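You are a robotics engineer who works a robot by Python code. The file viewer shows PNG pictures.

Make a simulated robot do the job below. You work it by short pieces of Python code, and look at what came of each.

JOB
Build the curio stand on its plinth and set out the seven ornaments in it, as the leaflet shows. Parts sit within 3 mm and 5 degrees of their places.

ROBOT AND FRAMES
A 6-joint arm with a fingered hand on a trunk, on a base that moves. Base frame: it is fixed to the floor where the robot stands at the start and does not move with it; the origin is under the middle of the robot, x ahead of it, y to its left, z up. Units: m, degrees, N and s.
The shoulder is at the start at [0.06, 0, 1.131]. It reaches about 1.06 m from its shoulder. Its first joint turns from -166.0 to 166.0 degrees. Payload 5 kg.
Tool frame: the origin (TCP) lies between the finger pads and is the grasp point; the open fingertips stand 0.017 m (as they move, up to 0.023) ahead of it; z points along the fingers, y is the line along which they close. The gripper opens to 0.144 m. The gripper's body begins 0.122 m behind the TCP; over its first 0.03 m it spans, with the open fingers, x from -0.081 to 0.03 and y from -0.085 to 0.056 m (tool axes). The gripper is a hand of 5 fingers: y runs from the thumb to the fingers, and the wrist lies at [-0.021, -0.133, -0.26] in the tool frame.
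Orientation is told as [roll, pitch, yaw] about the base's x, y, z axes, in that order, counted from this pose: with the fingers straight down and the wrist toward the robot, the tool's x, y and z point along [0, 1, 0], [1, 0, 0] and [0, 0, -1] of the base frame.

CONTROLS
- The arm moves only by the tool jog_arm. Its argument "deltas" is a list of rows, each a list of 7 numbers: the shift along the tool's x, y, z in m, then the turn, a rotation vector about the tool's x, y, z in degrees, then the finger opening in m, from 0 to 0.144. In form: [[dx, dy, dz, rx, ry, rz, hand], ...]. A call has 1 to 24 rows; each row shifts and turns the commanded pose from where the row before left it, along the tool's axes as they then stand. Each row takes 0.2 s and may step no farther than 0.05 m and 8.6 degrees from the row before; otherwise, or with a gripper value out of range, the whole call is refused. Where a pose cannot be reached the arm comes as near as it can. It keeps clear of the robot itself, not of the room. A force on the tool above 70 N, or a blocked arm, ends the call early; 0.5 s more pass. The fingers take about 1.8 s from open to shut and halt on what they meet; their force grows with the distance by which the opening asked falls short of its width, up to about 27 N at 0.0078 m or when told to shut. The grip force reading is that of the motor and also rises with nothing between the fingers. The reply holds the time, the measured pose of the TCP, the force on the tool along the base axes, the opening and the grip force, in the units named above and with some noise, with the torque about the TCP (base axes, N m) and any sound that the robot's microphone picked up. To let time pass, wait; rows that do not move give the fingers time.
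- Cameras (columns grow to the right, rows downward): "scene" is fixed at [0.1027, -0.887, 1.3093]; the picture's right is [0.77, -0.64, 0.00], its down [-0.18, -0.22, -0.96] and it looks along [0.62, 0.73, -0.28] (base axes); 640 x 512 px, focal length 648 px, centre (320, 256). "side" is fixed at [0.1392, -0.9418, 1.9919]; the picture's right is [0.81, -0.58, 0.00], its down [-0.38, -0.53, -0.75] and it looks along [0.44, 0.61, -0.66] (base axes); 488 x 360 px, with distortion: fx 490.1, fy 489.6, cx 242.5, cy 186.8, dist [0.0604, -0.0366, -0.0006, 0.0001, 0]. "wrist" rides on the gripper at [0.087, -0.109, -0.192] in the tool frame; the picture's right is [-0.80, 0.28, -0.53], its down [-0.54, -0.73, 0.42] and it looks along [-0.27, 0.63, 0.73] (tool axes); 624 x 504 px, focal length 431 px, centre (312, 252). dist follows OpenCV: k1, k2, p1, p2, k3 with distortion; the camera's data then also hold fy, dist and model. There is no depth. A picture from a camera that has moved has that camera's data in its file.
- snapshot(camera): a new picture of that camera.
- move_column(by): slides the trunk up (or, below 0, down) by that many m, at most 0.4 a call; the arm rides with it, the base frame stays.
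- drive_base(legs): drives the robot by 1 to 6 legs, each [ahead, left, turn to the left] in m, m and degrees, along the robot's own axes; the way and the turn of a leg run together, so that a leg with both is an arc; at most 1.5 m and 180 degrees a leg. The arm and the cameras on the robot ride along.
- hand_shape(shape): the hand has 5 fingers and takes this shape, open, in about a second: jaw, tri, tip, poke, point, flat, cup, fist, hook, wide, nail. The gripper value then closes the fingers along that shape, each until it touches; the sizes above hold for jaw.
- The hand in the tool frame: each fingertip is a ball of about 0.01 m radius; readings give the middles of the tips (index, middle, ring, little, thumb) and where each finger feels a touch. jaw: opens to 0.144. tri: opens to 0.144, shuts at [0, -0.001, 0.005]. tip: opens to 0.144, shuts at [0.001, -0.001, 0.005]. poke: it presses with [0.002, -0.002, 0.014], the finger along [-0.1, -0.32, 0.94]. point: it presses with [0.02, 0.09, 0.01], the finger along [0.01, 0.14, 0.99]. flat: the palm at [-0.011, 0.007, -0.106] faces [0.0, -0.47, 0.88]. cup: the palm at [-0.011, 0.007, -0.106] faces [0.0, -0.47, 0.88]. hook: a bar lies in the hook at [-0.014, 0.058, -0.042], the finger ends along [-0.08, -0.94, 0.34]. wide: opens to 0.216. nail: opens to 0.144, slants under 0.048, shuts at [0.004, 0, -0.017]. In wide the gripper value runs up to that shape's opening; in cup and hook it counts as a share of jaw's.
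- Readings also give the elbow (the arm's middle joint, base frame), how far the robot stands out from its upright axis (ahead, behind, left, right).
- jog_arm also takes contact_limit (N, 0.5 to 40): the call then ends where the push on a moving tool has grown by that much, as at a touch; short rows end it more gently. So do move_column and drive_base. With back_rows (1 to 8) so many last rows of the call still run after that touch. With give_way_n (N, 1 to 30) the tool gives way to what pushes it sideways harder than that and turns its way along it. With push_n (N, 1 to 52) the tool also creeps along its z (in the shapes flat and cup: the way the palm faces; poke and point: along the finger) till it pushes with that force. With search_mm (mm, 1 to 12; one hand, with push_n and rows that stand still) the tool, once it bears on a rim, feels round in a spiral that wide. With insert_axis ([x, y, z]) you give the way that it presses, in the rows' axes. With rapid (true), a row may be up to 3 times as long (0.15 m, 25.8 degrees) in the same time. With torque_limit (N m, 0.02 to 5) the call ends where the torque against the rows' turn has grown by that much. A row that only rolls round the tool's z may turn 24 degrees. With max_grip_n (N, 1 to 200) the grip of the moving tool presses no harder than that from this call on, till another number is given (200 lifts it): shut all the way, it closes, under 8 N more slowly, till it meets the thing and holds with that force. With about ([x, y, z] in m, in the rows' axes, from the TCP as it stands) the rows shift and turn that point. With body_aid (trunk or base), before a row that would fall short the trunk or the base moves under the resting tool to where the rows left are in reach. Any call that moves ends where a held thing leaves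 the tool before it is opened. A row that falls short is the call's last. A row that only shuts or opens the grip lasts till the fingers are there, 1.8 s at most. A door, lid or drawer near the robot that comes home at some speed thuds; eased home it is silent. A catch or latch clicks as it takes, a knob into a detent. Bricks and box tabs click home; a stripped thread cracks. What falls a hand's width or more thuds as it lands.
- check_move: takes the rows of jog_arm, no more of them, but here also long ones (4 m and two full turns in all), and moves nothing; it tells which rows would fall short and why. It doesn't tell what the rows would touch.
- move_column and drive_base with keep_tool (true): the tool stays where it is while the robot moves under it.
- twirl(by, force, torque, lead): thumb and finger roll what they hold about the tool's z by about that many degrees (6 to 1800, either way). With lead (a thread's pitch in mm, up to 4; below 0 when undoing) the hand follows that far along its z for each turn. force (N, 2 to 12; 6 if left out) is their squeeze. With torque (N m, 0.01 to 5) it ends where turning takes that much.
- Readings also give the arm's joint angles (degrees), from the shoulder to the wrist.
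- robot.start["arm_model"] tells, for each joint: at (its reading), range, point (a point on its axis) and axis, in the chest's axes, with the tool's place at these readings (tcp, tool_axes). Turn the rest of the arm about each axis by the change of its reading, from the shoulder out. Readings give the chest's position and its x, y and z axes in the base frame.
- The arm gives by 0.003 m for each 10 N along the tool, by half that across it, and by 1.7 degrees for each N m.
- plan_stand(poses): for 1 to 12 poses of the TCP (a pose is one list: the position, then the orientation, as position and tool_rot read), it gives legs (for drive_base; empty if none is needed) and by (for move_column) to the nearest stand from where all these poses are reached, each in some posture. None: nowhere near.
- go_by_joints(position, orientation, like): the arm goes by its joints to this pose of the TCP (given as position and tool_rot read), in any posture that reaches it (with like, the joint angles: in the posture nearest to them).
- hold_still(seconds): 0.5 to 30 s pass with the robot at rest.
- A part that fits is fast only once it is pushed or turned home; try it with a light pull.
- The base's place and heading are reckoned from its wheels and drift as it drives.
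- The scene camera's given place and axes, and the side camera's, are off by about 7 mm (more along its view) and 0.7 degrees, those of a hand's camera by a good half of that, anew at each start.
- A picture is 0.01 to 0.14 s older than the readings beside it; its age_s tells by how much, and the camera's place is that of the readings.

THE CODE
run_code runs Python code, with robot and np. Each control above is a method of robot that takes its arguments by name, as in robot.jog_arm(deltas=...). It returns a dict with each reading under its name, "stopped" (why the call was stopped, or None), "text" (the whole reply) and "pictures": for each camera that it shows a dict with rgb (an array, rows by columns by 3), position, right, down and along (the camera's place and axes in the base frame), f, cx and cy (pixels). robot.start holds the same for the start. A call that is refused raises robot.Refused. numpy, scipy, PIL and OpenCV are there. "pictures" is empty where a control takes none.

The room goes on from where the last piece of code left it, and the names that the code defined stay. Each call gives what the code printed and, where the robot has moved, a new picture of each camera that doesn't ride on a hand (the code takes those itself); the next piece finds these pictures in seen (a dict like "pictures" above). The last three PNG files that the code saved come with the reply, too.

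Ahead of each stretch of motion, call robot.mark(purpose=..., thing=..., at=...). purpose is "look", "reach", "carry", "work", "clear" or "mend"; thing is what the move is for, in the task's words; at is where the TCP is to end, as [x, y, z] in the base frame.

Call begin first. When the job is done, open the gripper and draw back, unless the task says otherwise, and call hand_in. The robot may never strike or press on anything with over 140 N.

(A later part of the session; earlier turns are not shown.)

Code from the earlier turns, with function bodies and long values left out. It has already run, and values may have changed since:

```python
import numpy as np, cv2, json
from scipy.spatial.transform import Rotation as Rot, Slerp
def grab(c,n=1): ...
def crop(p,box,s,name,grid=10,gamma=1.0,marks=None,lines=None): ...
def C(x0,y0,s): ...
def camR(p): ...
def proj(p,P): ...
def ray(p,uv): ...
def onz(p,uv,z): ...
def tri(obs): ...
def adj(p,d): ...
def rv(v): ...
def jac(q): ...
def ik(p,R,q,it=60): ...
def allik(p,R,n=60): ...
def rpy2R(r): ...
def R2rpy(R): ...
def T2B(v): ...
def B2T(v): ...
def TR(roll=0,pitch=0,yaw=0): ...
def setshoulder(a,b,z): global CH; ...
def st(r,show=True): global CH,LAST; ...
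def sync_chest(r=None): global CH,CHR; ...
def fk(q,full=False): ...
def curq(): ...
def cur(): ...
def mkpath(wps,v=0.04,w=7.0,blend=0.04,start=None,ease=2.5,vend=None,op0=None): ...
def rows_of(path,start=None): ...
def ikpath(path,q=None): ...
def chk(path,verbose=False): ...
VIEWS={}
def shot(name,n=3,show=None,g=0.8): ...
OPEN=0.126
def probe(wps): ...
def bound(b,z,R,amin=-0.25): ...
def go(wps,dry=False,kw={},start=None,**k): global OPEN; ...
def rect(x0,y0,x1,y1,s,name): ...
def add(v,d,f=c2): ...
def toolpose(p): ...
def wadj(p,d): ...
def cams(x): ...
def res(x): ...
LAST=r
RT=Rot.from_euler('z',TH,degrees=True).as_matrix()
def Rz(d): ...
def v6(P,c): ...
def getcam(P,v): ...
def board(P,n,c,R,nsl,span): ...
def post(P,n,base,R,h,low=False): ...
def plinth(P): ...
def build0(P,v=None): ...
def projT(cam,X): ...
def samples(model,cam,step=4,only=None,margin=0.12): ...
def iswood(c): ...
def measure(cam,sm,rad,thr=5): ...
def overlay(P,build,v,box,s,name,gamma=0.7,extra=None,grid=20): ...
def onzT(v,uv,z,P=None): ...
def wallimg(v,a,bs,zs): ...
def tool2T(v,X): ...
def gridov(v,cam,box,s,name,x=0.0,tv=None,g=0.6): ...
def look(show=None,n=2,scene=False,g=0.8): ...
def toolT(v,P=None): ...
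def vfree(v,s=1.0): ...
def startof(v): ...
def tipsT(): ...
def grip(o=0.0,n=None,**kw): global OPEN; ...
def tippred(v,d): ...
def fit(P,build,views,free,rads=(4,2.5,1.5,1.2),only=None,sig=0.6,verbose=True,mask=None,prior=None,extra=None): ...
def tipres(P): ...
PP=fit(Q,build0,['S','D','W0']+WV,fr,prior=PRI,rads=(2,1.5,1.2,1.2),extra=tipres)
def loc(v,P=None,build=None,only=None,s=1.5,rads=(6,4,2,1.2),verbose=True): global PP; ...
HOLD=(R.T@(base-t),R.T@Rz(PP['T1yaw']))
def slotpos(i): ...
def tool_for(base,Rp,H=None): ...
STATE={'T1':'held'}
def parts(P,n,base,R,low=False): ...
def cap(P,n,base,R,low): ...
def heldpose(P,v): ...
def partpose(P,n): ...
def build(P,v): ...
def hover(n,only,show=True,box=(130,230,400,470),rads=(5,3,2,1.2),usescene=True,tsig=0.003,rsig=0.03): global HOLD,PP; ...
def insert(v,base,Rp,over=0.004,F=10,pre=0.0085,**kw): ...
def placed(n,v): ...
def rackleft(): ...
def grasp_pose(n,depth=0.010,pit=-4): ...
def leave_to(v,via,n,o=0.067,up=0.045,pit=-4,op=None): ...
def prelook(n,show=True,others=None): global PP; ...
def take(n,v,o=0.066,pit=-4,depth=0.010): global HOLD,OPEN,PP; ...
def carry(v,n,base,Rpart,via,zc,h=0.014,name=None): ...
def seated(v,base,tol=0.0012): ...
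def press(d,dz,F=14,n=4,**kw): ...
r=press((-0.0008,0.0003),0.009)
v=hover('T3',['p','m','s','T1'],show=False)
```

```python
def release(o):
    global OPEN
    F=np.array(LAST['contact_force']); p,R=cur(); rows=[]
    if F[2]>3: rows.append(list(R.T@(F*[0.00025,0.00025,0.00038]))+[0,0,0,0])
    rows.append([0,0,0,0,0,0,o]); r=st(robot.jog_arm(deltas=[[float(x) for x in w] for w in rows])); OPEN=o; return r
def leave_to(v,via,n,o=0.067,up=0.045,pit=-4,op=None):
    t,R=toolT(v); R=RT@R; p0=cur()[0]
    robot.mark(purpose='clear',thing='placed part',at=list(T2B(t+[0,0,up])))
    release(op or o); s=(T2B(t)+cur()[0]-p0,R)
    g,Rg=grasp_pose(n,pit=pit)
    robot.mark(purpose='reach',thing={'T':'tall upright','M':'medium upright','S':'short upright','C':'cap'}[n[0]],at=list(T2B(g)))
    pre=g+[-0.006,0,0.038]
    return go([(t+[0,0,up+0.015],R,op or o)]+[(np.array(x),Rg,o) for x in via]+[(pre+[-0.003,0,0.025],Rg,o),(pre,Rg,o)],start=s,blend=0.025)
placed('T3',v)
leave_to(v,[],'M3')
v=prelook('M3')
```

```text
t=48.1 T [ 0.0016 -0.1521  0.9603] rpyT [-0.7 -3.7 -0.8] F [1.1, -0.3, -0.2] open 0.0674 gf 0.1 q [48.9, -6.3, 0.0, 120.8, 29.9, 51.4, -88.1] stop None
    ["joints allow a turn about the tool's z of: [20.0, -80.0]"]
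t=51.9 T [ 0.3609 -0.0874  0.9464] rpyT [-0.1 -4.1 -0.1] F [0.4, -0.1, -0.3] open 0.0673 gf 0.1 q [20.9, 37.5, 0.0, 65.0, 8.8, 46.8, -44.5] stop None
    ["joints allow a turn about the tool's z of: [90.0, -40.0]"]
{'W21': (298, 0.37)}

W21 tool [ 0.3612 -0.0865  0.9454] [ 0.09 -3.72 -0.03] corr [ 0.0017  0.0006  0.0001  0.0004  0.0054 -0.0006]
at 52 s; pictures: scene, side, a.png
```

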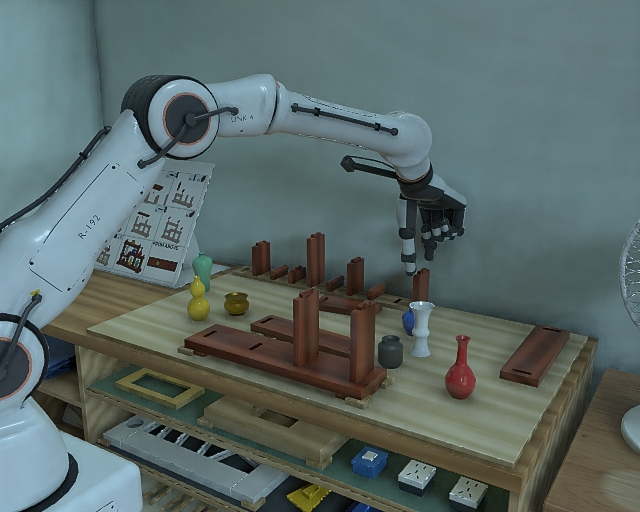

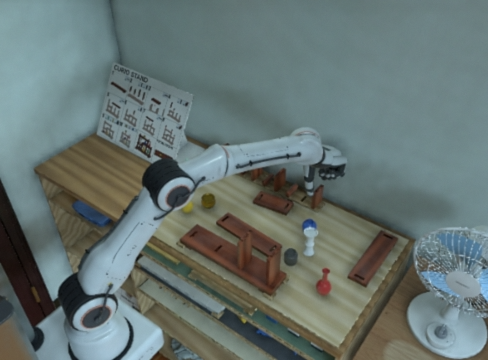

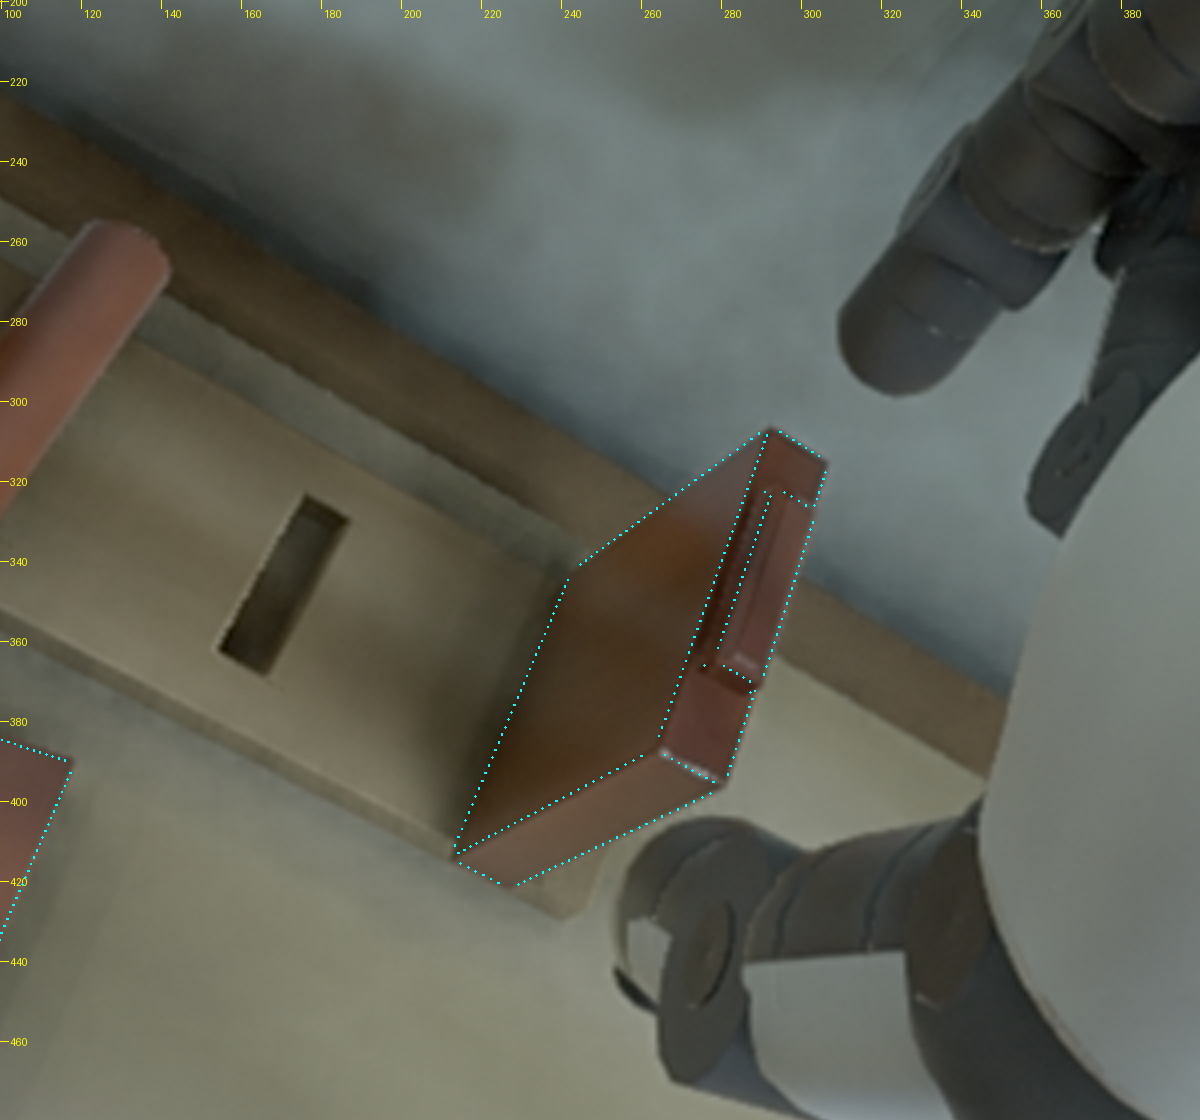

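```python
v=take('M3',v)
carry(v,'M3',slotpos(1),Rz(PP['pyaw']),[(0.13,0.046,0.99)],0.985)
v=hover('M3',['p','m','s','T1'])
print(slotpos(1))
```

```text
t=53.3 T [ 0.3654 -0.0898  0.9079] rpyT [-0.1 -3.9 -0.1] F [0.6, 0.4, -0.2] open 0.0665 gf 0.1 q [20.8, 39.9, 0.0, 66.3, 11.5, 42.7, -45.4] stop None
    ["joints allow a turn about the tool's z of: [90.0, -40.0]"]
t=54.8 T [ 0.3654 -0.0899  0.9081] rpyT [-0.1 -3.9 -0.2] F [0.4, 0.1, 0.3] open 0.0506 gf 27.3 q [20.8, 39.9, 0.0, 66.3, 11.5, 42.7, -45.4] stop None
    ['mean force: [-0.02, -0.09, -0.15]', 'touch: [[0.0012, 0.0278, 0.0042], -, -, -, [0.0006, -0.0282, 0.0039]]', "joints allow a turn about the tool's z of: [90.0, -40.0]"]
   tips [[0.0012, 0.0356, 0.0053], [-0.0002, -0.036, 0.0033]] torque [-0.03, -0.01, -0.05]
{'W22': (111, 0.34)}

tool [ 0.3683 -0.088   0.9072] hold [ 0.0012 -0.0043  0.0582]
t=59.0 T [0.0008 0.0464 0.9366] rpyT [-0.1 -4.  -0.3] F [0.6, 0.7, -0.6] open 0.0503 gf 26.9 q [21.3, -24.8, 0.0, 140.3, 20.7, 32.9, -50.6] stop None
    ['touch: [[0.0016, 0.0281, 0.0049], -, -, -, [0.0, -0.0272, 0.004]]', "joints allow a turn about the tool's z of: [0.0, -100.0]"]
{'W23': (587, 0.18), 'S23': (311, 0.13), 'D23': (120, 0.13)}
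h23_0=0.0006(0.0002); h23_1=-0.0001(0.0001); h23_2=0.0002(0.0002); h23_3=-0.0007(0.0019); h23_4=-0.0145(0.0028); h23_5=0.0083(0.0026)
tool [0.0021 0.0468 0.936 ] [-0.03 -4.11 -0.17] part [0.0026 0.0479 0.8777] [-0.05 -0.96  0.54] hold [ 0.0011 -0.0037  0.0581]
[0.0024 0.0483 0.8636]
at 59 s; pictures: scene, side, a.png, b.png
```

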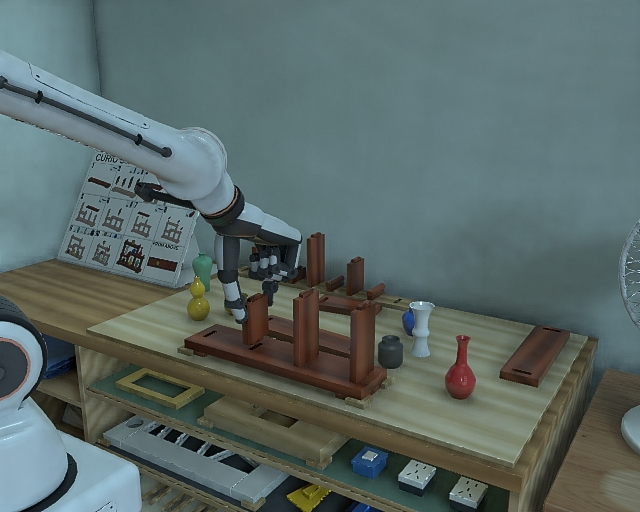

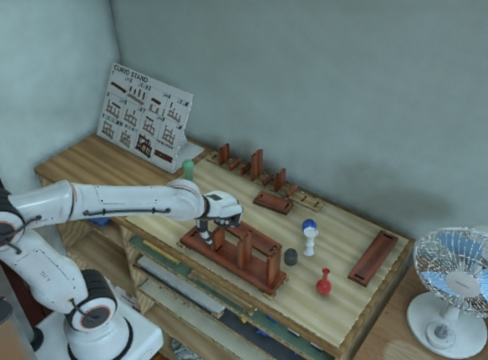

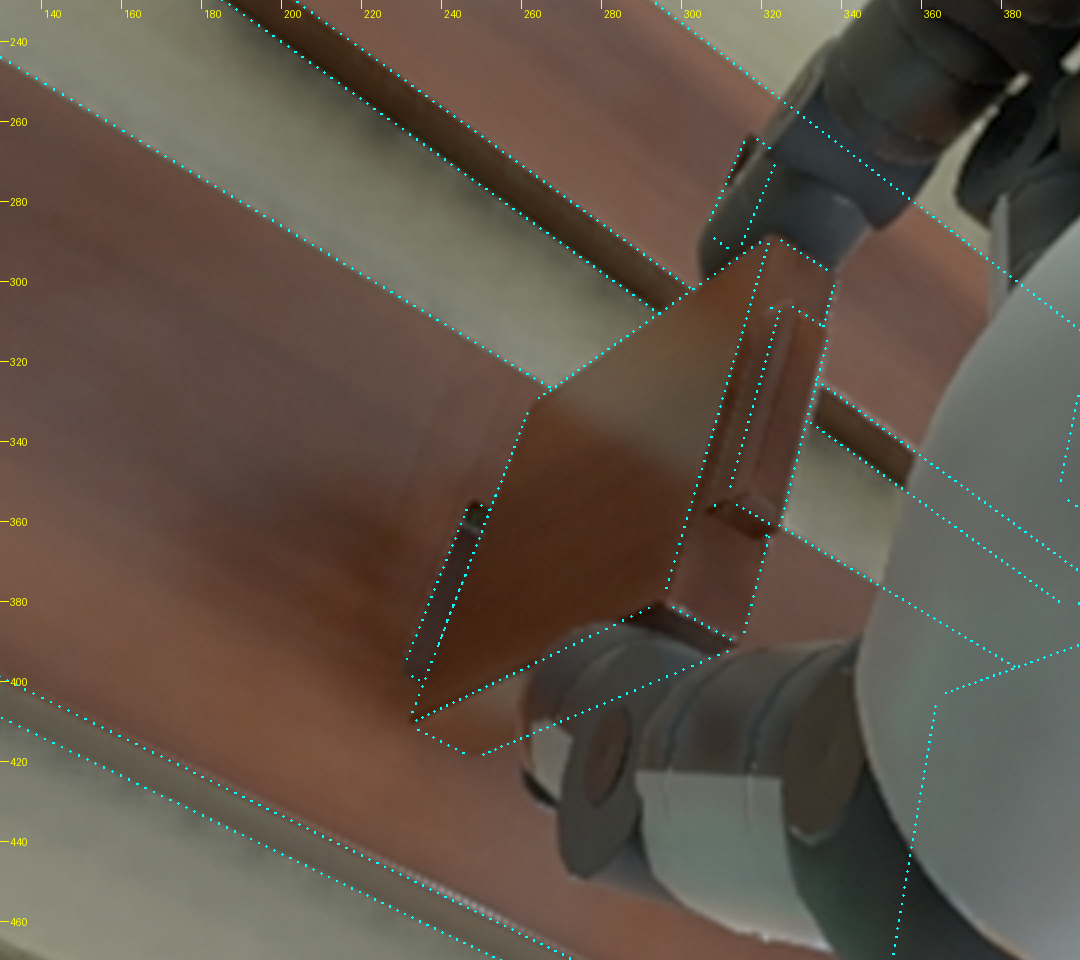

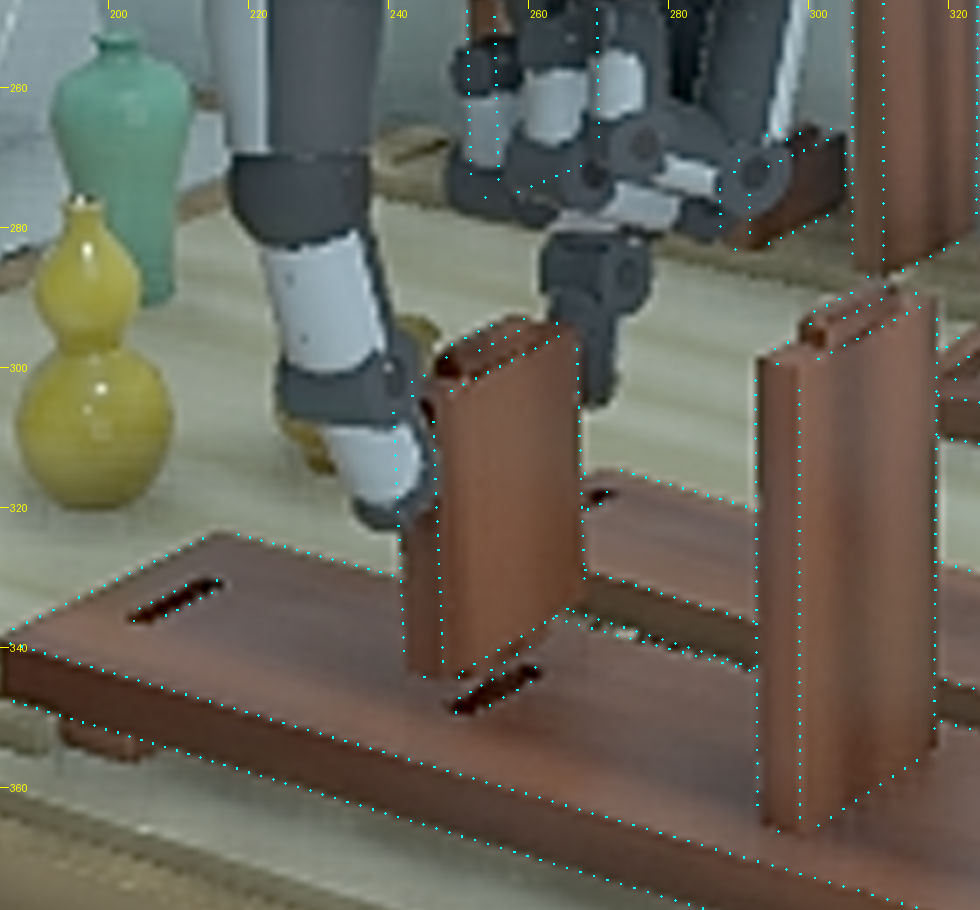

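```python
def seat(n,v,base,Rp,only,F=13,over=0.005,pre=0.0085,**kw):
    insert(v,base,Rp,F=F,over=over,pre=pre)
    v=hover(n,only,show=False,**kw)
    if not seated(v,base):
        _,b,R=heldpose(PP,v); e=b-base
        if np.linalg.norm(e[:2])<0.0012 and e[2]<0.0045:
            Fh=RT.T@np.array(LAST['contact_force'])
            press(np.clip(Fh[:2]*0.0003,-0.001,0.001),e[2]+0.004); v=hover(n,only,show=False,**kw)
    return v
v=seat('M3',v,slotpos(1),Rz(PP['pyaw']),['p','m','s','T1'])
assert seated(v,slotpos(1))
placed('M3',v)
leave_to(v,[],'M1')
v=prelook('M1')
```

```text
t=61.0 T [0.0027 0.0467 0.926 ] rpyT [-0.  -3.2 -0.7] F [-0.9, 0.1, -1.4] open 0.0498 gf 27.1 q [20.6, -23.5, 0.0, 140.7, 20.5, 31.5, -49.2] stop stopped in row 7: the force on the tool changed by as much as was asked; the commanded pose now lies on the row's line, as far along as the tool got
    ['touch: [[0.0002, 0.0286, 0.0056], -, -, -, [0.0002, -0.0276, 0.0042]]', "joints allow a turn about the tool's z of: [0.0, -100.0]", "stopped in row 7: the force on the tool changed by as much as was asked; the commanded pose now lies on the row's line, as far along as the tool got"]
left to go by readings 0.0036 torque [-0.02, 0.02, 0.01]
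{'W24': (586, 0.18), 'S24': (297, 0.11), 'D24': (120, 0.13)}
h24_0=-0.0000(0.0002); h24_1=-0.0008(0.0002); h24_2=0.0001(0.0002); h24_3=-0.0053(0.0026); h24_4=-0.0023(0.0028); h24_5=-0.0247(0.0026)
tool [0.0029 0.0481 0.9256] [ 0.14 -3.32 -0.62] part [0.0025 0.0485 0.8674] [-0.18 -0.31 -1.31] hold [ 0.0003 -0.0037  0.058 ]
seat error [0.0001 0.0002 0.0038] tilt 1.36
t=62.0 T [0.0019 0.0469 0.9223] rpyT [ 0.  -3.5 -0.7] F [-0.1, 0.3, 9.8] open 0.0499 gf 27.4 q [20.7, -23.3, 0.0, 141.2, 21.6, 30.6, -49.9] stop None
    ['touch: [[-0.0005, 0.0278, 0.004], -, -, -, [-0.0008, -0.028, 0.0041]]', "joints allow a turn about the tool's z of: [0.0, -100.0]"]
{'W25': (600, 0.19), 'S25': (301, 0.12), 'D25': (123, 0.12)}
h25_0=-0.0001(0.0002); h25_1=0.0002(0.0001); h25_2=0.0005(0.0002); h25_3=0.0148(0.0025); h25_4=0.0074(0.0028); h25_5=0.0148(0.0027)
tool [0.0024 0.0477 0.9216] [ 0.08 -3.44 -0.73] part [0.002  0.0483 0.864 ] [ 0.6   0.01 -0.59] hold [ 0.0005 -0.0039  0.0575]
seat error [-0.0004 -0.      0.0004] tilt 0.84
t=63.7 T [0.002  0.0471 0.922 ] rpyT [-0.1 -3.4 -0.8] F [-0.3, -0.5, -0.6] open 0.0668 gf 0.1 q [20.7, -23.3, 0.0, 141.2, 21.6, 30.7, -49.9] stop None
    ["joints allow a turn about the tool's z of: [0.0, -100.0]"]
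t=68.1 T [0.3596 0.3121 0.9441] rpyT [-0.2 -3.6 -0.4] F [0.3, 0.7, -0.4] open 0.0661 gf 0.2 q [-14.9, 34.0, 0.0, 70.5, -28.1, 43.1, 14.2] stop None
    ["joints allow a turn about the tool's z of: [60.0, -70.0]"]
{'W26': (194, 0.25)}

W26 tool [0.3626 0.3126 0.944 ] [-0.18 -3.56 -0.2 ] corr [ 0.002   0.0012 -0.0008 -0.001   0.0005 -0.0002]
at 68 s; pictures: scene, side, a.png
```

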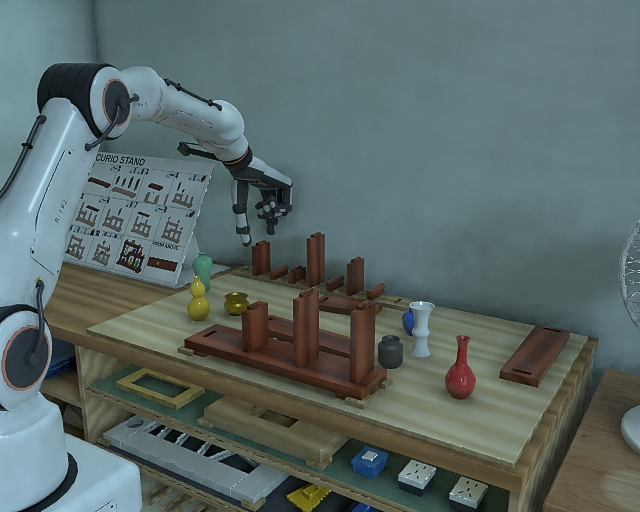

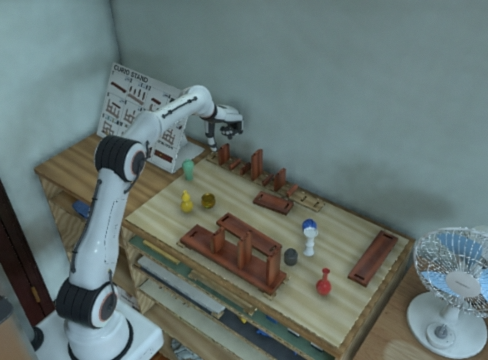

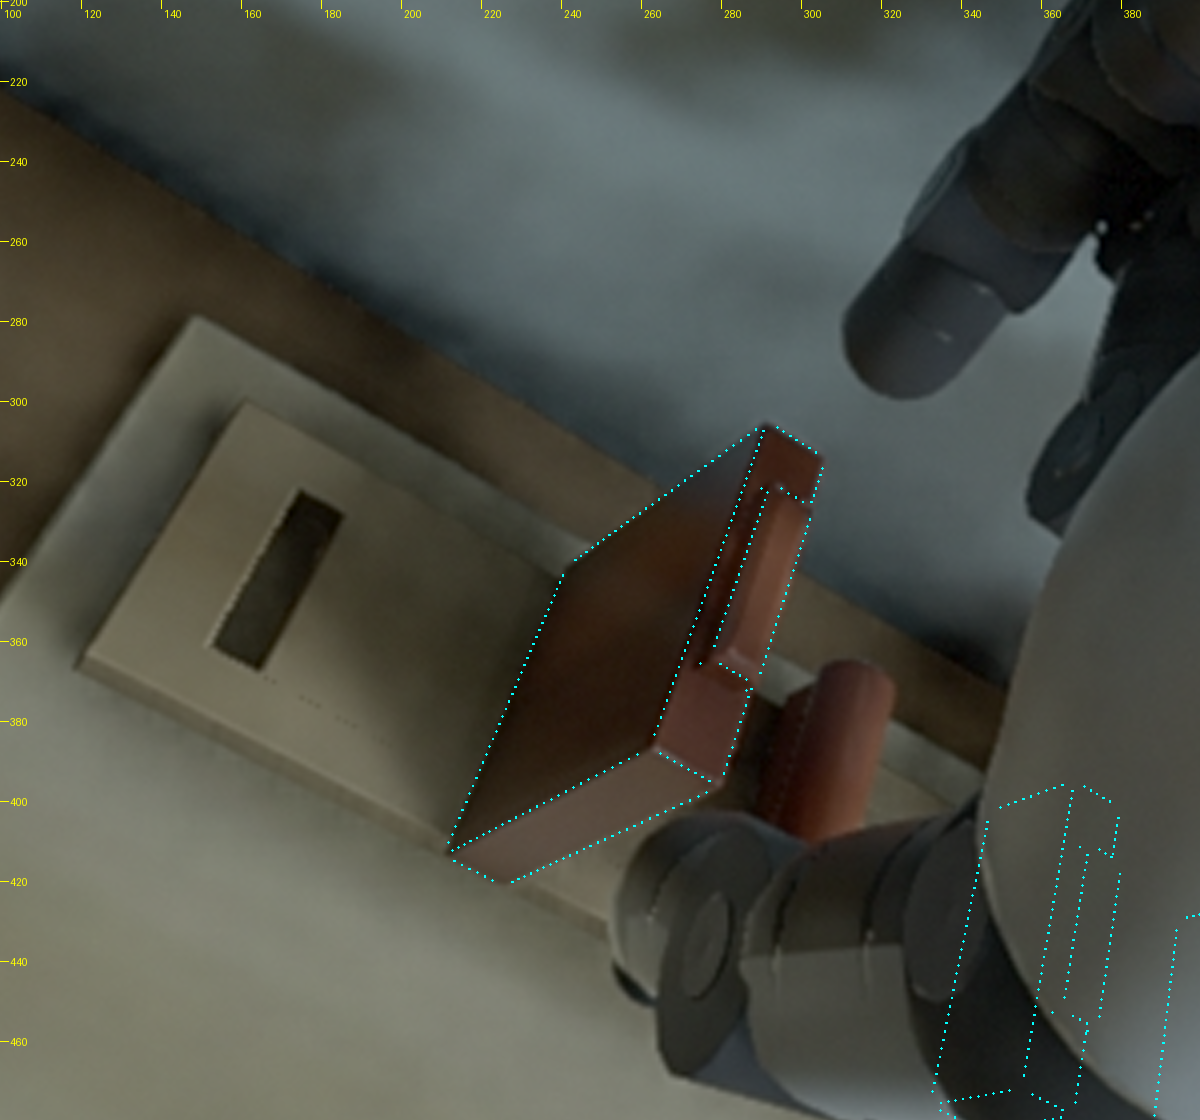

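```python
v=take('M1',v)
carry(v,'M1',slotpos(0),Rz(PP['pyaw']),[(0.15,0.165,0.995)],0.985)
v=hover('M1',['p','m','M3'])
print(slotpos(0))
```

```text
t=69.4 T [0.3659 0.3113 0.9089] rpyT [ 0.1 -3.8 -0.3] F [0.0, -0.2, 0.4] open 0.0661 gf 0.0 q [-14.8, 35.9, 0.0, 72.6, -28.4, 38.1, 17.6] stop None
    ["joints allow a turn about the tool's z of: [60.0, -70.0]"]
t=70.9 T [0.3661 0.3117 0.9088] rpyT [ 0.1 -3.8 -0.3] F [-0.1, 0.7, -0.8] open 0.0492 gf 27.4 q [-14.8, 36.0, 0.0, 72.6, -28.4, 38.1, 17.7] stop None
    ['mean force: [0.07, 0.09, 0.28]', 'touch: [[-0.0007, 0.0279, 0.0047], -, -, -, [-0.0002, -0.0275, 0.005]]', "joints allow a turn about the tool's z of: [60.0, -70.0]"]
   tips [[-0.0011, 0.0348, 0.0049], [0.0002, -0.0368, 0.0045]] torque [-0.06, -0.02, 0.0]
{'W27': (110, 0.19)}

tool [0.3682 0.314  0.9085] hold [-0.0004 -0.0036  0.0597]
t=75.2 T [0.0014 0.1484 0.9342] rpyT [ 0.  -4.1 -0.3] F [0.7, 0.0, 0.0] open 0.0491 gf 26.8 q [-0.6, -28.3, 0.0, 142.9, -8.8, 28.3, -4.9] stop None
    ['touch: [[-0.0008, 0.0273, 0.0055], -, -, -, [0.0004, -0.0287, 0.0053]]', "joints allow a turn about the tool's z of: [0.0, 0.0]"]
{'W28': (254, 0.22), 'S28': (251, 0.11), 'D28': (112, 0.1)}
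h28_0=-0.0001(0.0002); h28_1=-0.0004(0.0001); h28_2=0.0009(0.0003); h28_3=-0.0142(0.0024); h28_4=-0.0133(0.0036); h28_5=0.0023(0.0033)
tool [0.0018 0.1492 0.9351] [ 0.29 -4.11 -0.14] part [0.0024 0.1487 0.8763] [-0.26 -0.97 -0.09] hold [-0.0008 -0.0036  0.0587]
[0.0025 0.1483 0.8636]
at 75 s; pictures: scene, side, a.png, b.png
```

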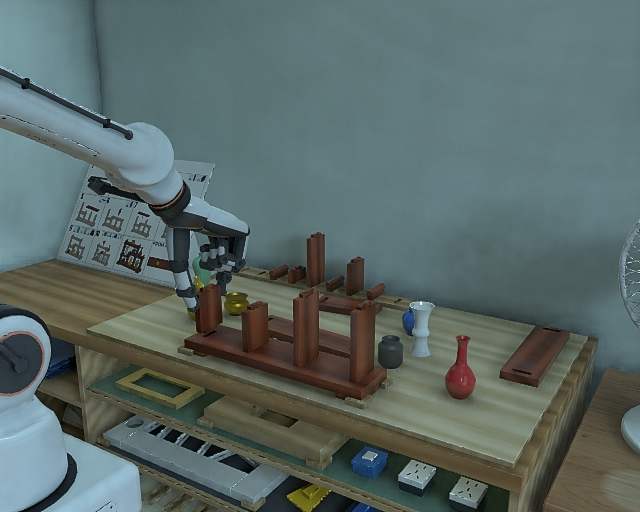

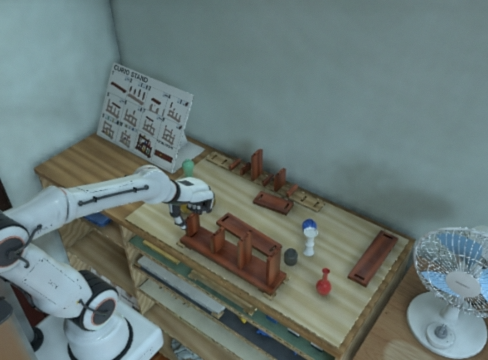

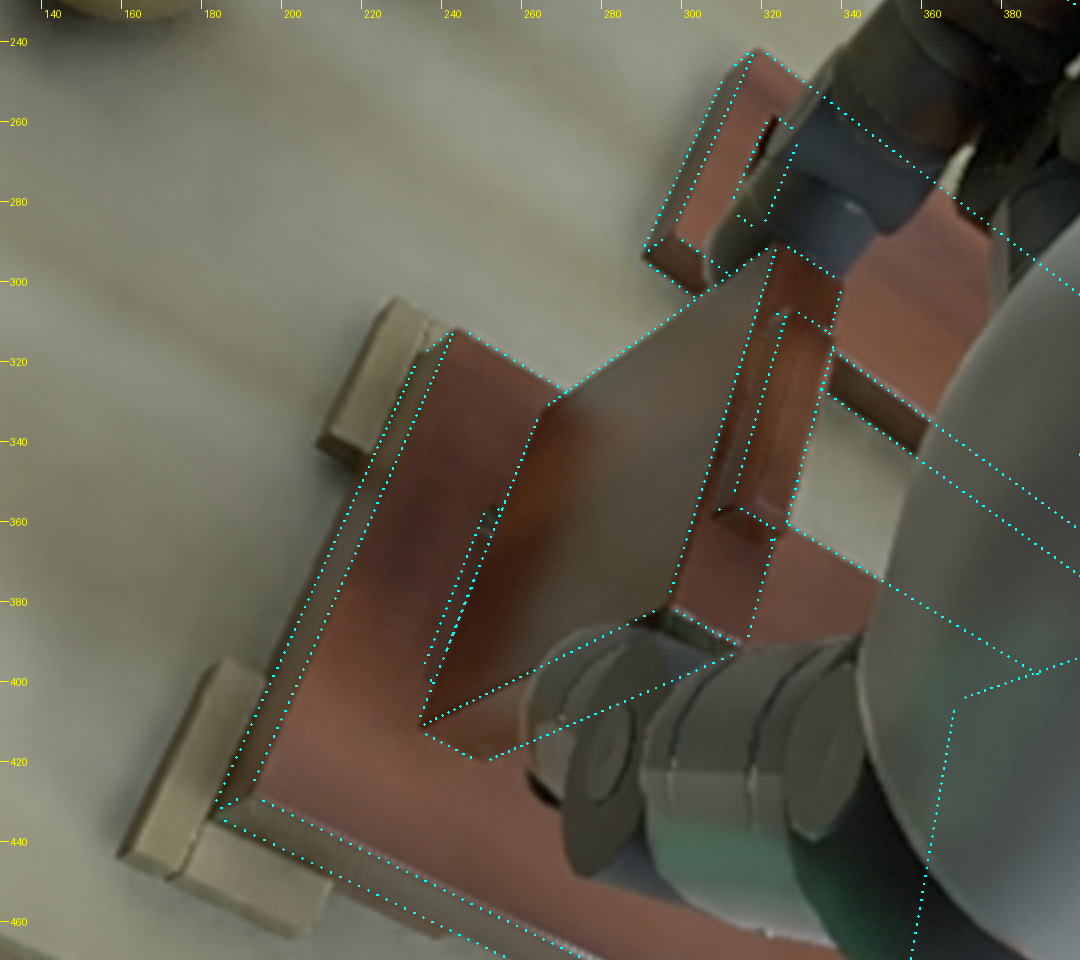

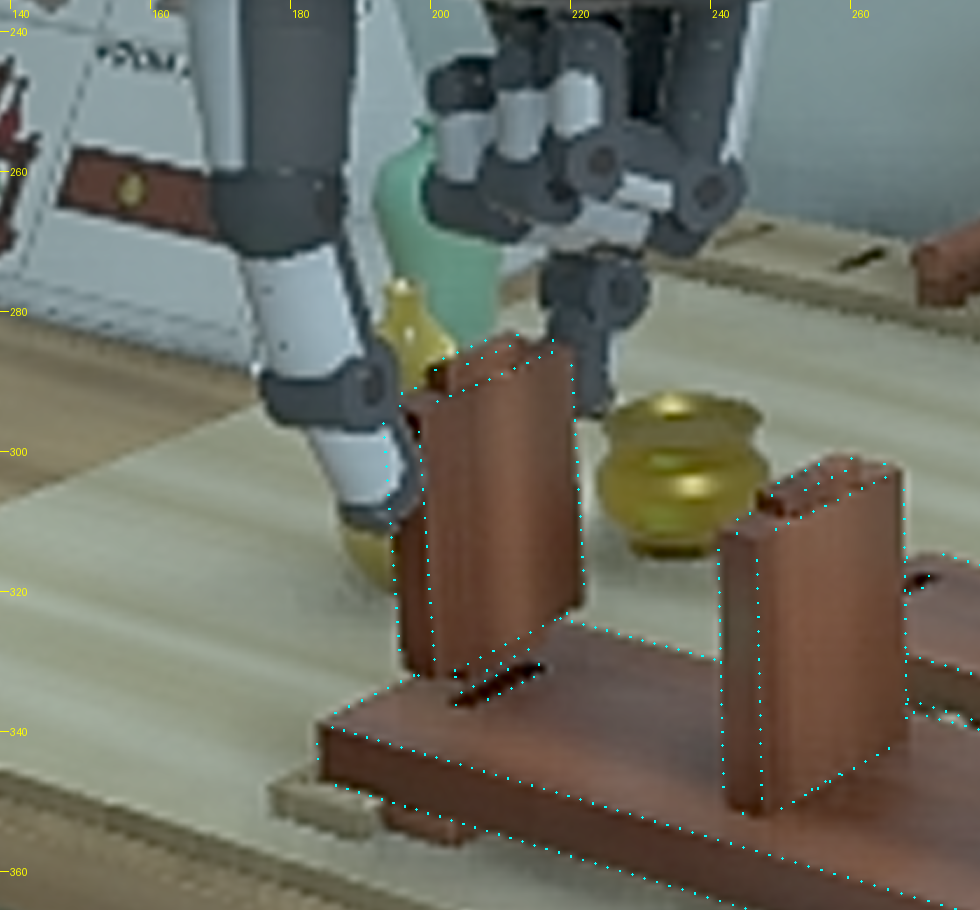

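```python
v=seat('M1',v,slotpos(0),Rz(PP['pyaw']),['p','m','M3'],F=18)
print(seated(v,slotpos(0)))
```

```text
t=76.9 T [0.0017 0.1482 0.9231] rpyT [ 0.2 -3.4 -0.3] F [-1.5, 0.0, 10.6] open 0.0492 gf 27.1 q [-0.2, -26.8, 0.0, 143.6, -7.5, 26.4, -5.3] stop None
    ['touch: [[-0.0005, 0.0287, 0.0048], -, -, -, [-0.0008, -0.0279, 0.0047]]', "joints allow a turn about the tool's z of: [0.0, 0.0]"]
left to go by readings 0.0016 torque [-0.02, 0.13, 0.02]
{'W29': (246, 0.21), 'S29': (246, 0.11), 'D29': (109, 0.1)}
h29_0=-0.0006(0.0002); h29_1=0.0004(0.0001); h29_2=0.0005(0.0003); h29_3=0.0086(0.0027); h29_4=0.0099(0.0037); h29_5=0.0050(0.0029)
tool [0.0024 0.1482 0.9224] [ 0.48 -3.48 -0.13] part [0.0018 0.1484 0.8641] [0.44 0.22 0.22] hold [-0.0004 -0.0041  0.0581]
seat error [-0.0007  0.      0.0005] tilt 0.54
seat error [-0.0007  0.      0.0005] tilt 0.54
True
at 77 s; pictures: scene, side
```

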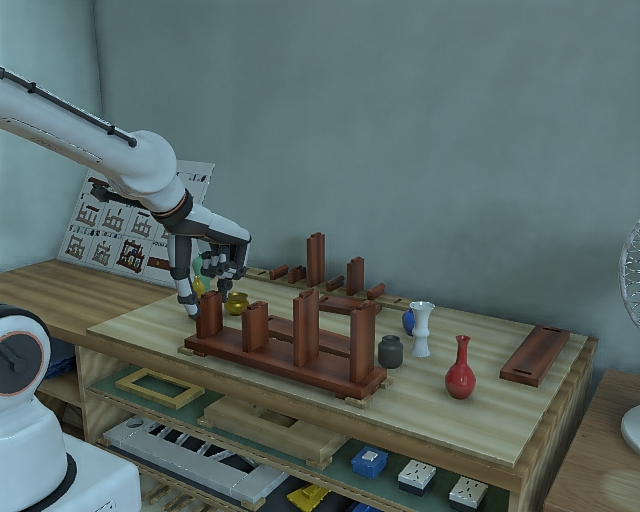

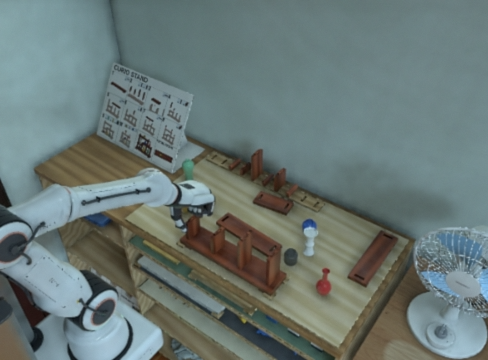

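```python
placed('M1',v)
t,R=toolT(v); R=RT@R; p0=cur()[0]
bs_,Rs_=partpose(PP,'s'); Rg=TR(0,-0.8,PP['syaw']-90); g=bs_+(RT.T@Rg)@[0,0.003,0]*[1,1,0]+[0,0,0.016]
w=[(t+[0.003,0,0.065],R,0.067),(np.array([0.2,0.07,0.975]),TR(0,-2,-60),0.125),(g+[0,0,0.075],Rg,0.144),(g+[0,0,0.035],Rg,0.144)]
pth=go(w,dry=True,start=(T2B(t),R),blend=0.025)
# carry check
print(robot.check_move(deltas=rows_of([(T2B(x),RR,0.1) for x,RR in [(w[0][0],R),(w[1][0],w[1][1]),(g,Rg),(g+[0,0,0.12],Rg),((0.002,0.101,0.98),TR(0,-0.8,-90)),((0.002,0.101,0.944),TR(0,-0.8,-90))]])).get('would fall short'))
```

```text
rows 17 margin [158.  55.   4.  98.  73.  99.] maxstep [ 2.  8.  9. 10.  6. 15.] err 0.0 qend [ -3.  39.  69. -65.  87.  73.]
17 None
None
at 77 s; pictures: scene, side
```

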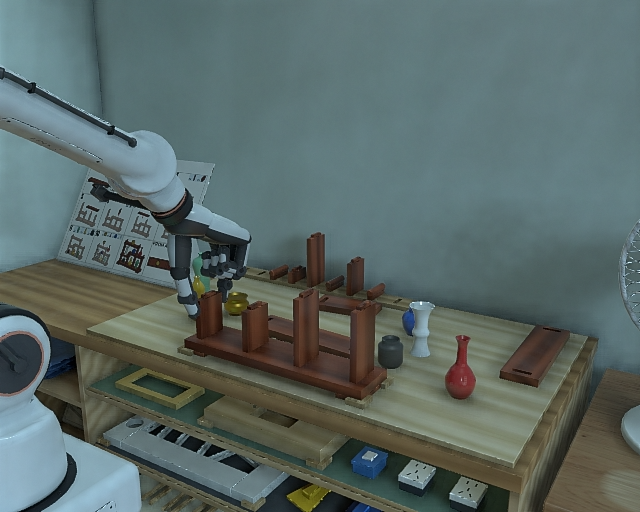

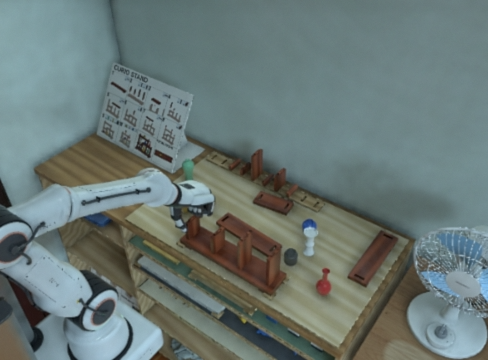

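```python
robot.mark(purpose='clear',thing='medium upright',at=list(T2B(w[0][0])))
release(0.067); s=(T2B(t)+cur()[0]-p0,R)
robot.mark(purpose='reach',thing='short shelf board',at=list(T2B(g)))
go(w,start=s,blend=0.025)
v=prelook('s',show=False,others=['s','M2','T2','m'])
overlay(PP,build,v,(0,0,624,504),2,'a.png',grid=50,extra=np.array(LAST['fingertips'])@toolT(v)[1].T+toolT(v)[0]); print(LAST['fingertips'],g)
```

```text
t=78.6 T [-0.      0.1479  0.92  ] rpyT [ 0.3 -3.3 -0.3] F [0.5, -0.3, 0.4] open 0.0671 gf 0.1 q [-0.2, -26.9, 0.0, 143.8, -7.5, 26.3, -5.3] stop None
    ["joints allow a turn about the tool's z of: [0.0, 0.0]"]
t=83.0 T [0.2882 0.0343 0.8928] rpyT [ -0.5  -0.9 -82. ] F [-0.7, -0.5, 0.8] open 0.1375 gf 0.1 q [-3.5, 38.9, 0.0, 69.2, -65.3, 87.4, 72.2] stop None
    ["joints allow a turn about the tool's z of: [40.0, -70.0]"]
{'W30': (318, 0.27)}

W30 tool [0.2891 0.0356 0.8923] [ -0.64  -0.94 -82.03] corr [ 0.0017  0.003  -0.0009 -0.0036  0.0023 -0.0027]
[[0.0001, 0.0799, 0.004], [-0.0132, -0.0044, -0.0675], [-0.0356, -0.0105, -0.0783], [-0.0516, -0.012, -0.0881], [0.0002, -0.0834, 0.0017]] [0.2885 0.0338 0.8568]
at 84 s; pictures: scene, side, a.png
```

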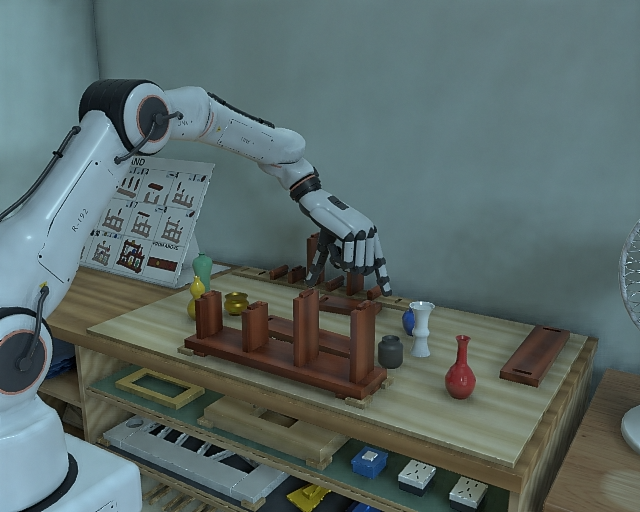

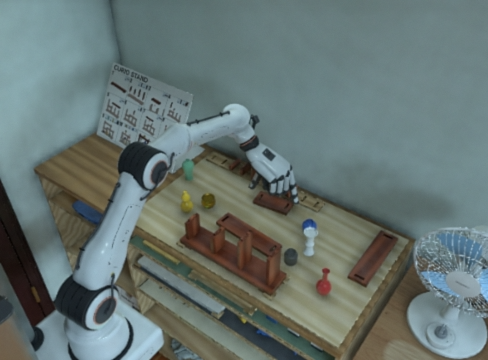

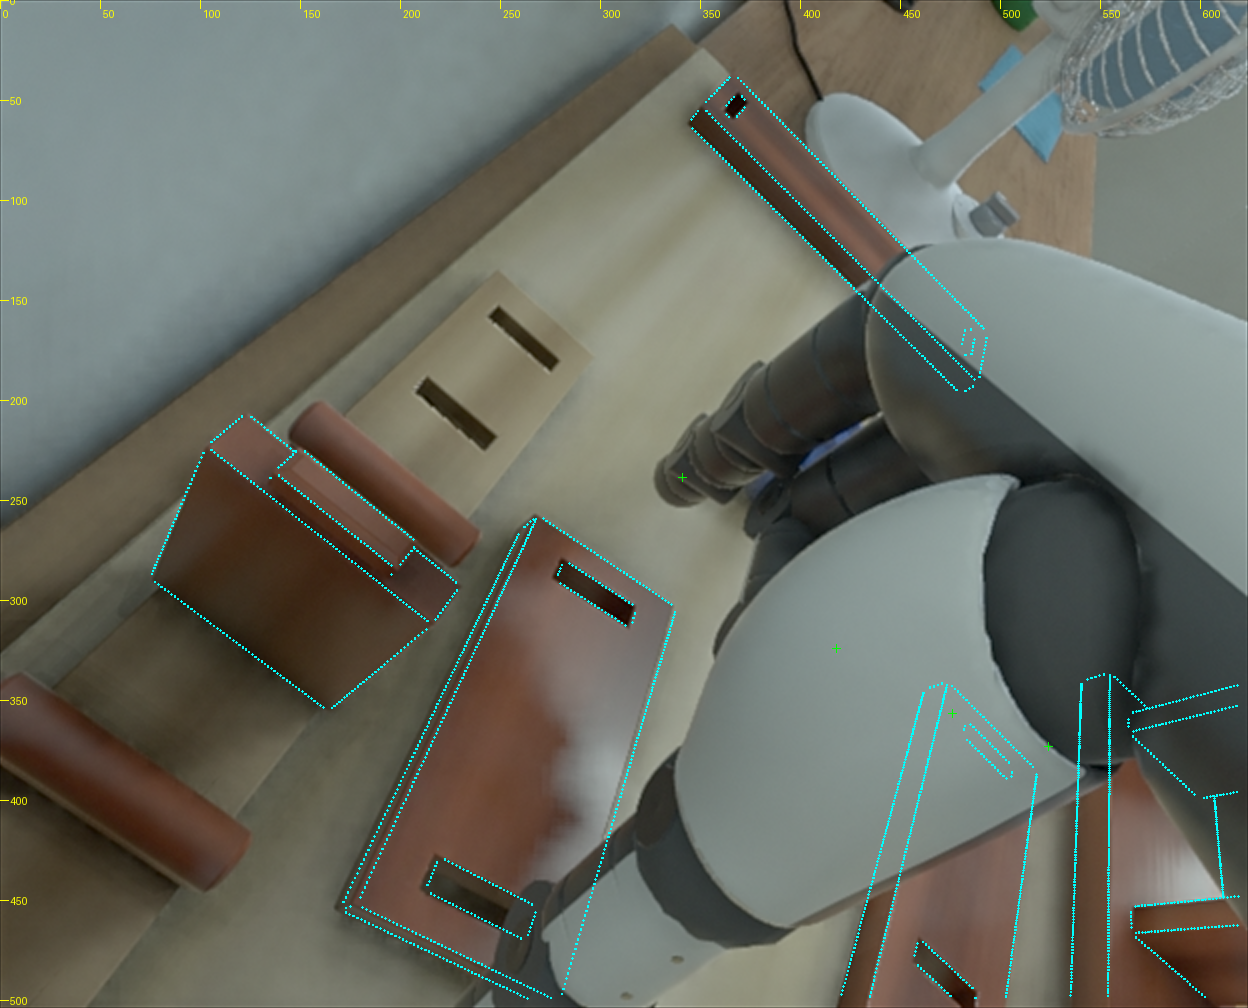

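```python
fr=vfree(v,1.3); fr.update(sa=0.001,sb=0.001,syaw=0.5)
PP=fit(PP,build,[v,'W4','W1','W3'],fr,rads=(2,1.5,1.2),only=['s','M2','t'],prior={k:PP[k] for k in ['sa','sb','syaw']})
bs_,Rs_=partpose(PP,'s'); Rg=TR(0,-0.8,PP['syaw']-90); g=bs_+(RT.T@Rg)@[0,0.0022,0]*[1,1,0]+[0,0,0.0155]
print(toolT(v)[0],g)
def descend(v,g,Rg,o,F=3):
    s=startof(v); t=B2T(s[0])
    path=mkpath([(np.array([g[0],g[1],t[2]-0.012]),Rg,o),(g+[0,0,0.003],Rg,o)],start=s,v=0.01,ease=1.2,blend=0.008)+[(T2B(g+[0,0,z]),Rg,o) for z in (0.0015,0)]
    rows=rows_of(path,s); assert not robot.check_move(deltas=rows).get('would fall short')
    return st(robot.jog_arm(deltas=rows,contact_limit=F))
r=descend(v,g,Rg,0.144); print(r['fingertips'])
v=prelook('s',show=False,others=['s','M2','T2','m'])
t,R=toolT(v); X=np.array(LAST['fingertips'])@R.T+t; print(X[[0,4]],PP['z0'],(X[[0,4]]-bs_)@Rs_)
VIEWS['S'+v[1:]]=grab('scene',3); overlay(PP,build,'S'+v[1:],(290,260,410,340),9,'a.png',extra=X[[0,4]],grid=10)
```

```text
{'W30': (354, 0.21), 'W4': (148, 0.2), 'W1': (206, 0.14), 'W3': (83, 0.2)}
sa=0.2882(0.0001); sb=0.0369(0.0001); syaw=7.9880(0.0951)
[0.2891 0.0357 0.8922] [0.2885 0.0348 0.8563]
t=88.0 T [0.2875 0.0337 0.8578] rpyT [  0.5  -1.  -81.9] F [-0.8, 0.9, -0.3] open 0.1375 gf 0.0 q [-3.5, 39.9, 0.0, 72.6, -64.5, 82.2, 77.9] stop None
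    ["joints allow a turn about the tool's z of: [40.0, -60.0]"]
[[0.0001, 0.0799, 0.004], [-0.0132, -0.0044, -0.0675], [-0.0356, -0.0105, -0.0783], [-0.0516, -0.012, -0.0881], [0.0002, -0.0834, 0.0017]]
{'W31': (322, 0.3)}

W31 tool [0.2891 0.0347 0.8574] [  0.34  -0.97 -82.08] corr [ 0.0013  0.0032 -0.0008 -0.002   0.002  -0.0025]
[[ 0.3003 -0.0444  0.8547]
 [ 0.2779  0.1173  0.8543]] 0.8408397689750775 [[ 0.0006 -0.0823  0.0139]
 [ 0.0009  0.081   0.0134]]
at 90 s; pictures: scene, side, a.png
```

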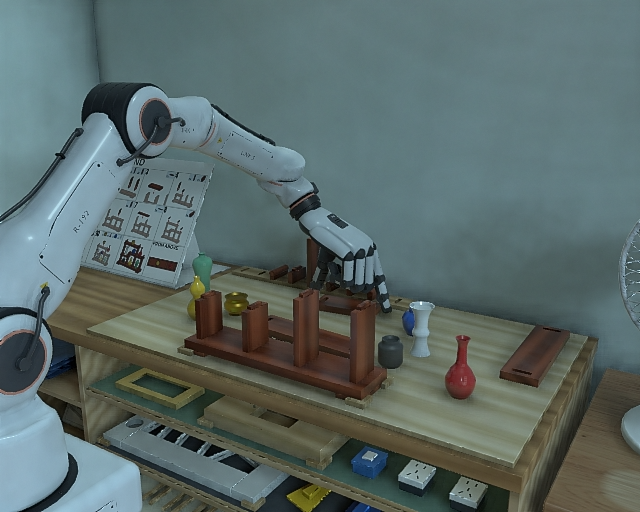

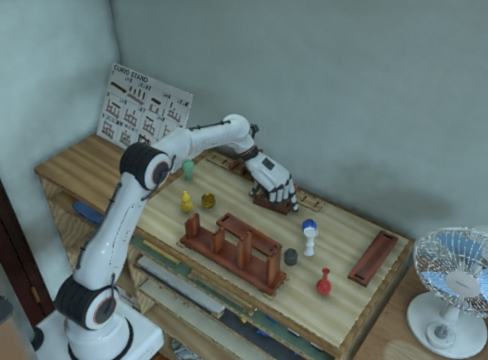

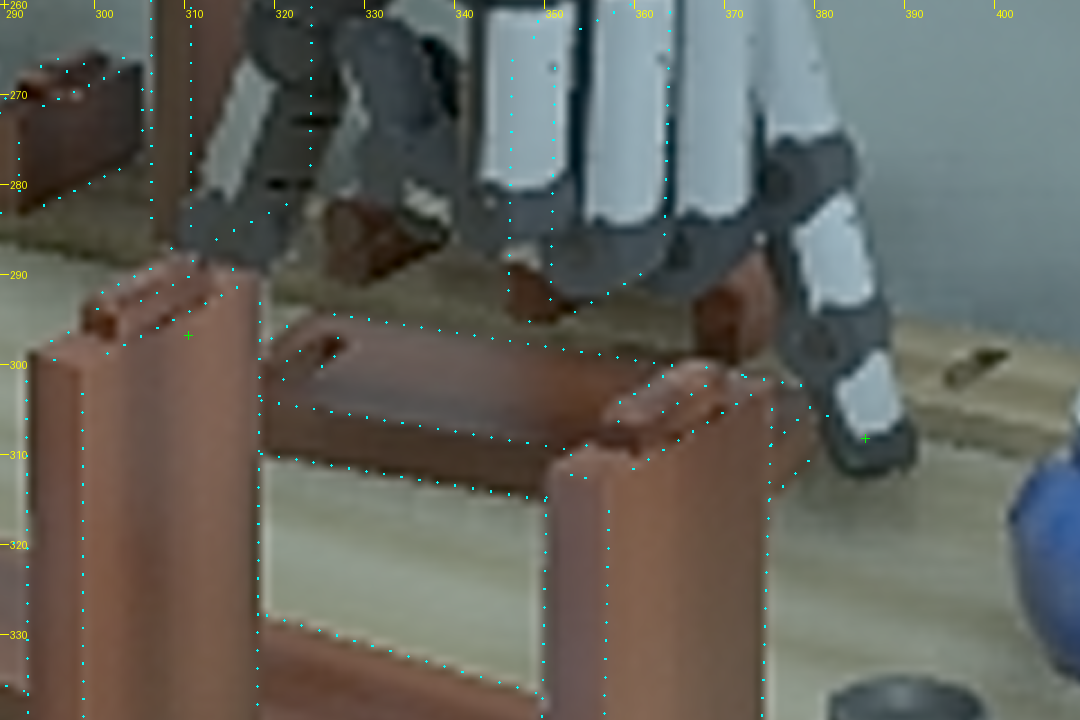

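```python
p,R=cur(); r=st(robot.jog_arm(deltas=rows_of([(p+RT@[-0.0005,0,-0.0025],R,0.144),(p+RT@[-0.0005,0,-0.0025],R,0.144)])))
r=grip(0.0)
v=prelook('s',show=False,others=['s','M2','T2','m'])
t,R=toolT(v); X=np.array(LAST['fingertips'])@R.T+t; print((X[[0,4]]-bs_)@Rs_)
overlay(PP,build,v,(100,180,420,504),3,'a.png',extra=X[[0,4]])
```

```text
t=92.4 T [0.287  0.0318 0.8548] rpyT [  0.4  -1.  -81.9] F [0.7, -0.7, 0.0] open 0.1375 gf 0.0 q [-3.4, 39.9, 0.0, 73.0, -64.4, 81.8, 78.2] stop None
    ["joints allow a turn about the tool's z of: [40.0, -60.0]"]
t=93.7 T [0.2868 0.0335 0.854 ] rpyT [  0.5  -0.7 -81.9] F [0.1, 0.6, 1.2] open 0.1331 gf 27.2 q [-3.4, 39.8, 0.0, 73.1, -64.1, 81.7, 78.1] stop None
    ['mean force: [-0.15, 0.15, 0.66]', 'touch: [[0.0012, 0.0619, 0.0022], -, -, -, [-0.0009, -0.0671, 0.002]]', "joints allow a turn about the tool's z of: [40.0, -60.0]"]
   tips [[-0.0005, 0.0697, 0.0068], [0.0007, -0.0752, 0.0053]] torque [0.12, 0.02, -0.02]
{'W32': (335, 0.32)}

W32 tool [0.2878 0.0348 0.8546] [  0.31  -0.61 -82.14] corr [ 0.0016  0.0016  0.0002 -0.0013  0.0037 -0.0015]
[[-0.0014 -0.0718  0.0077]
 [ 0.0001  0.0731  0.0077]]
at 94 s; pictures: scene, side, a.png
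```

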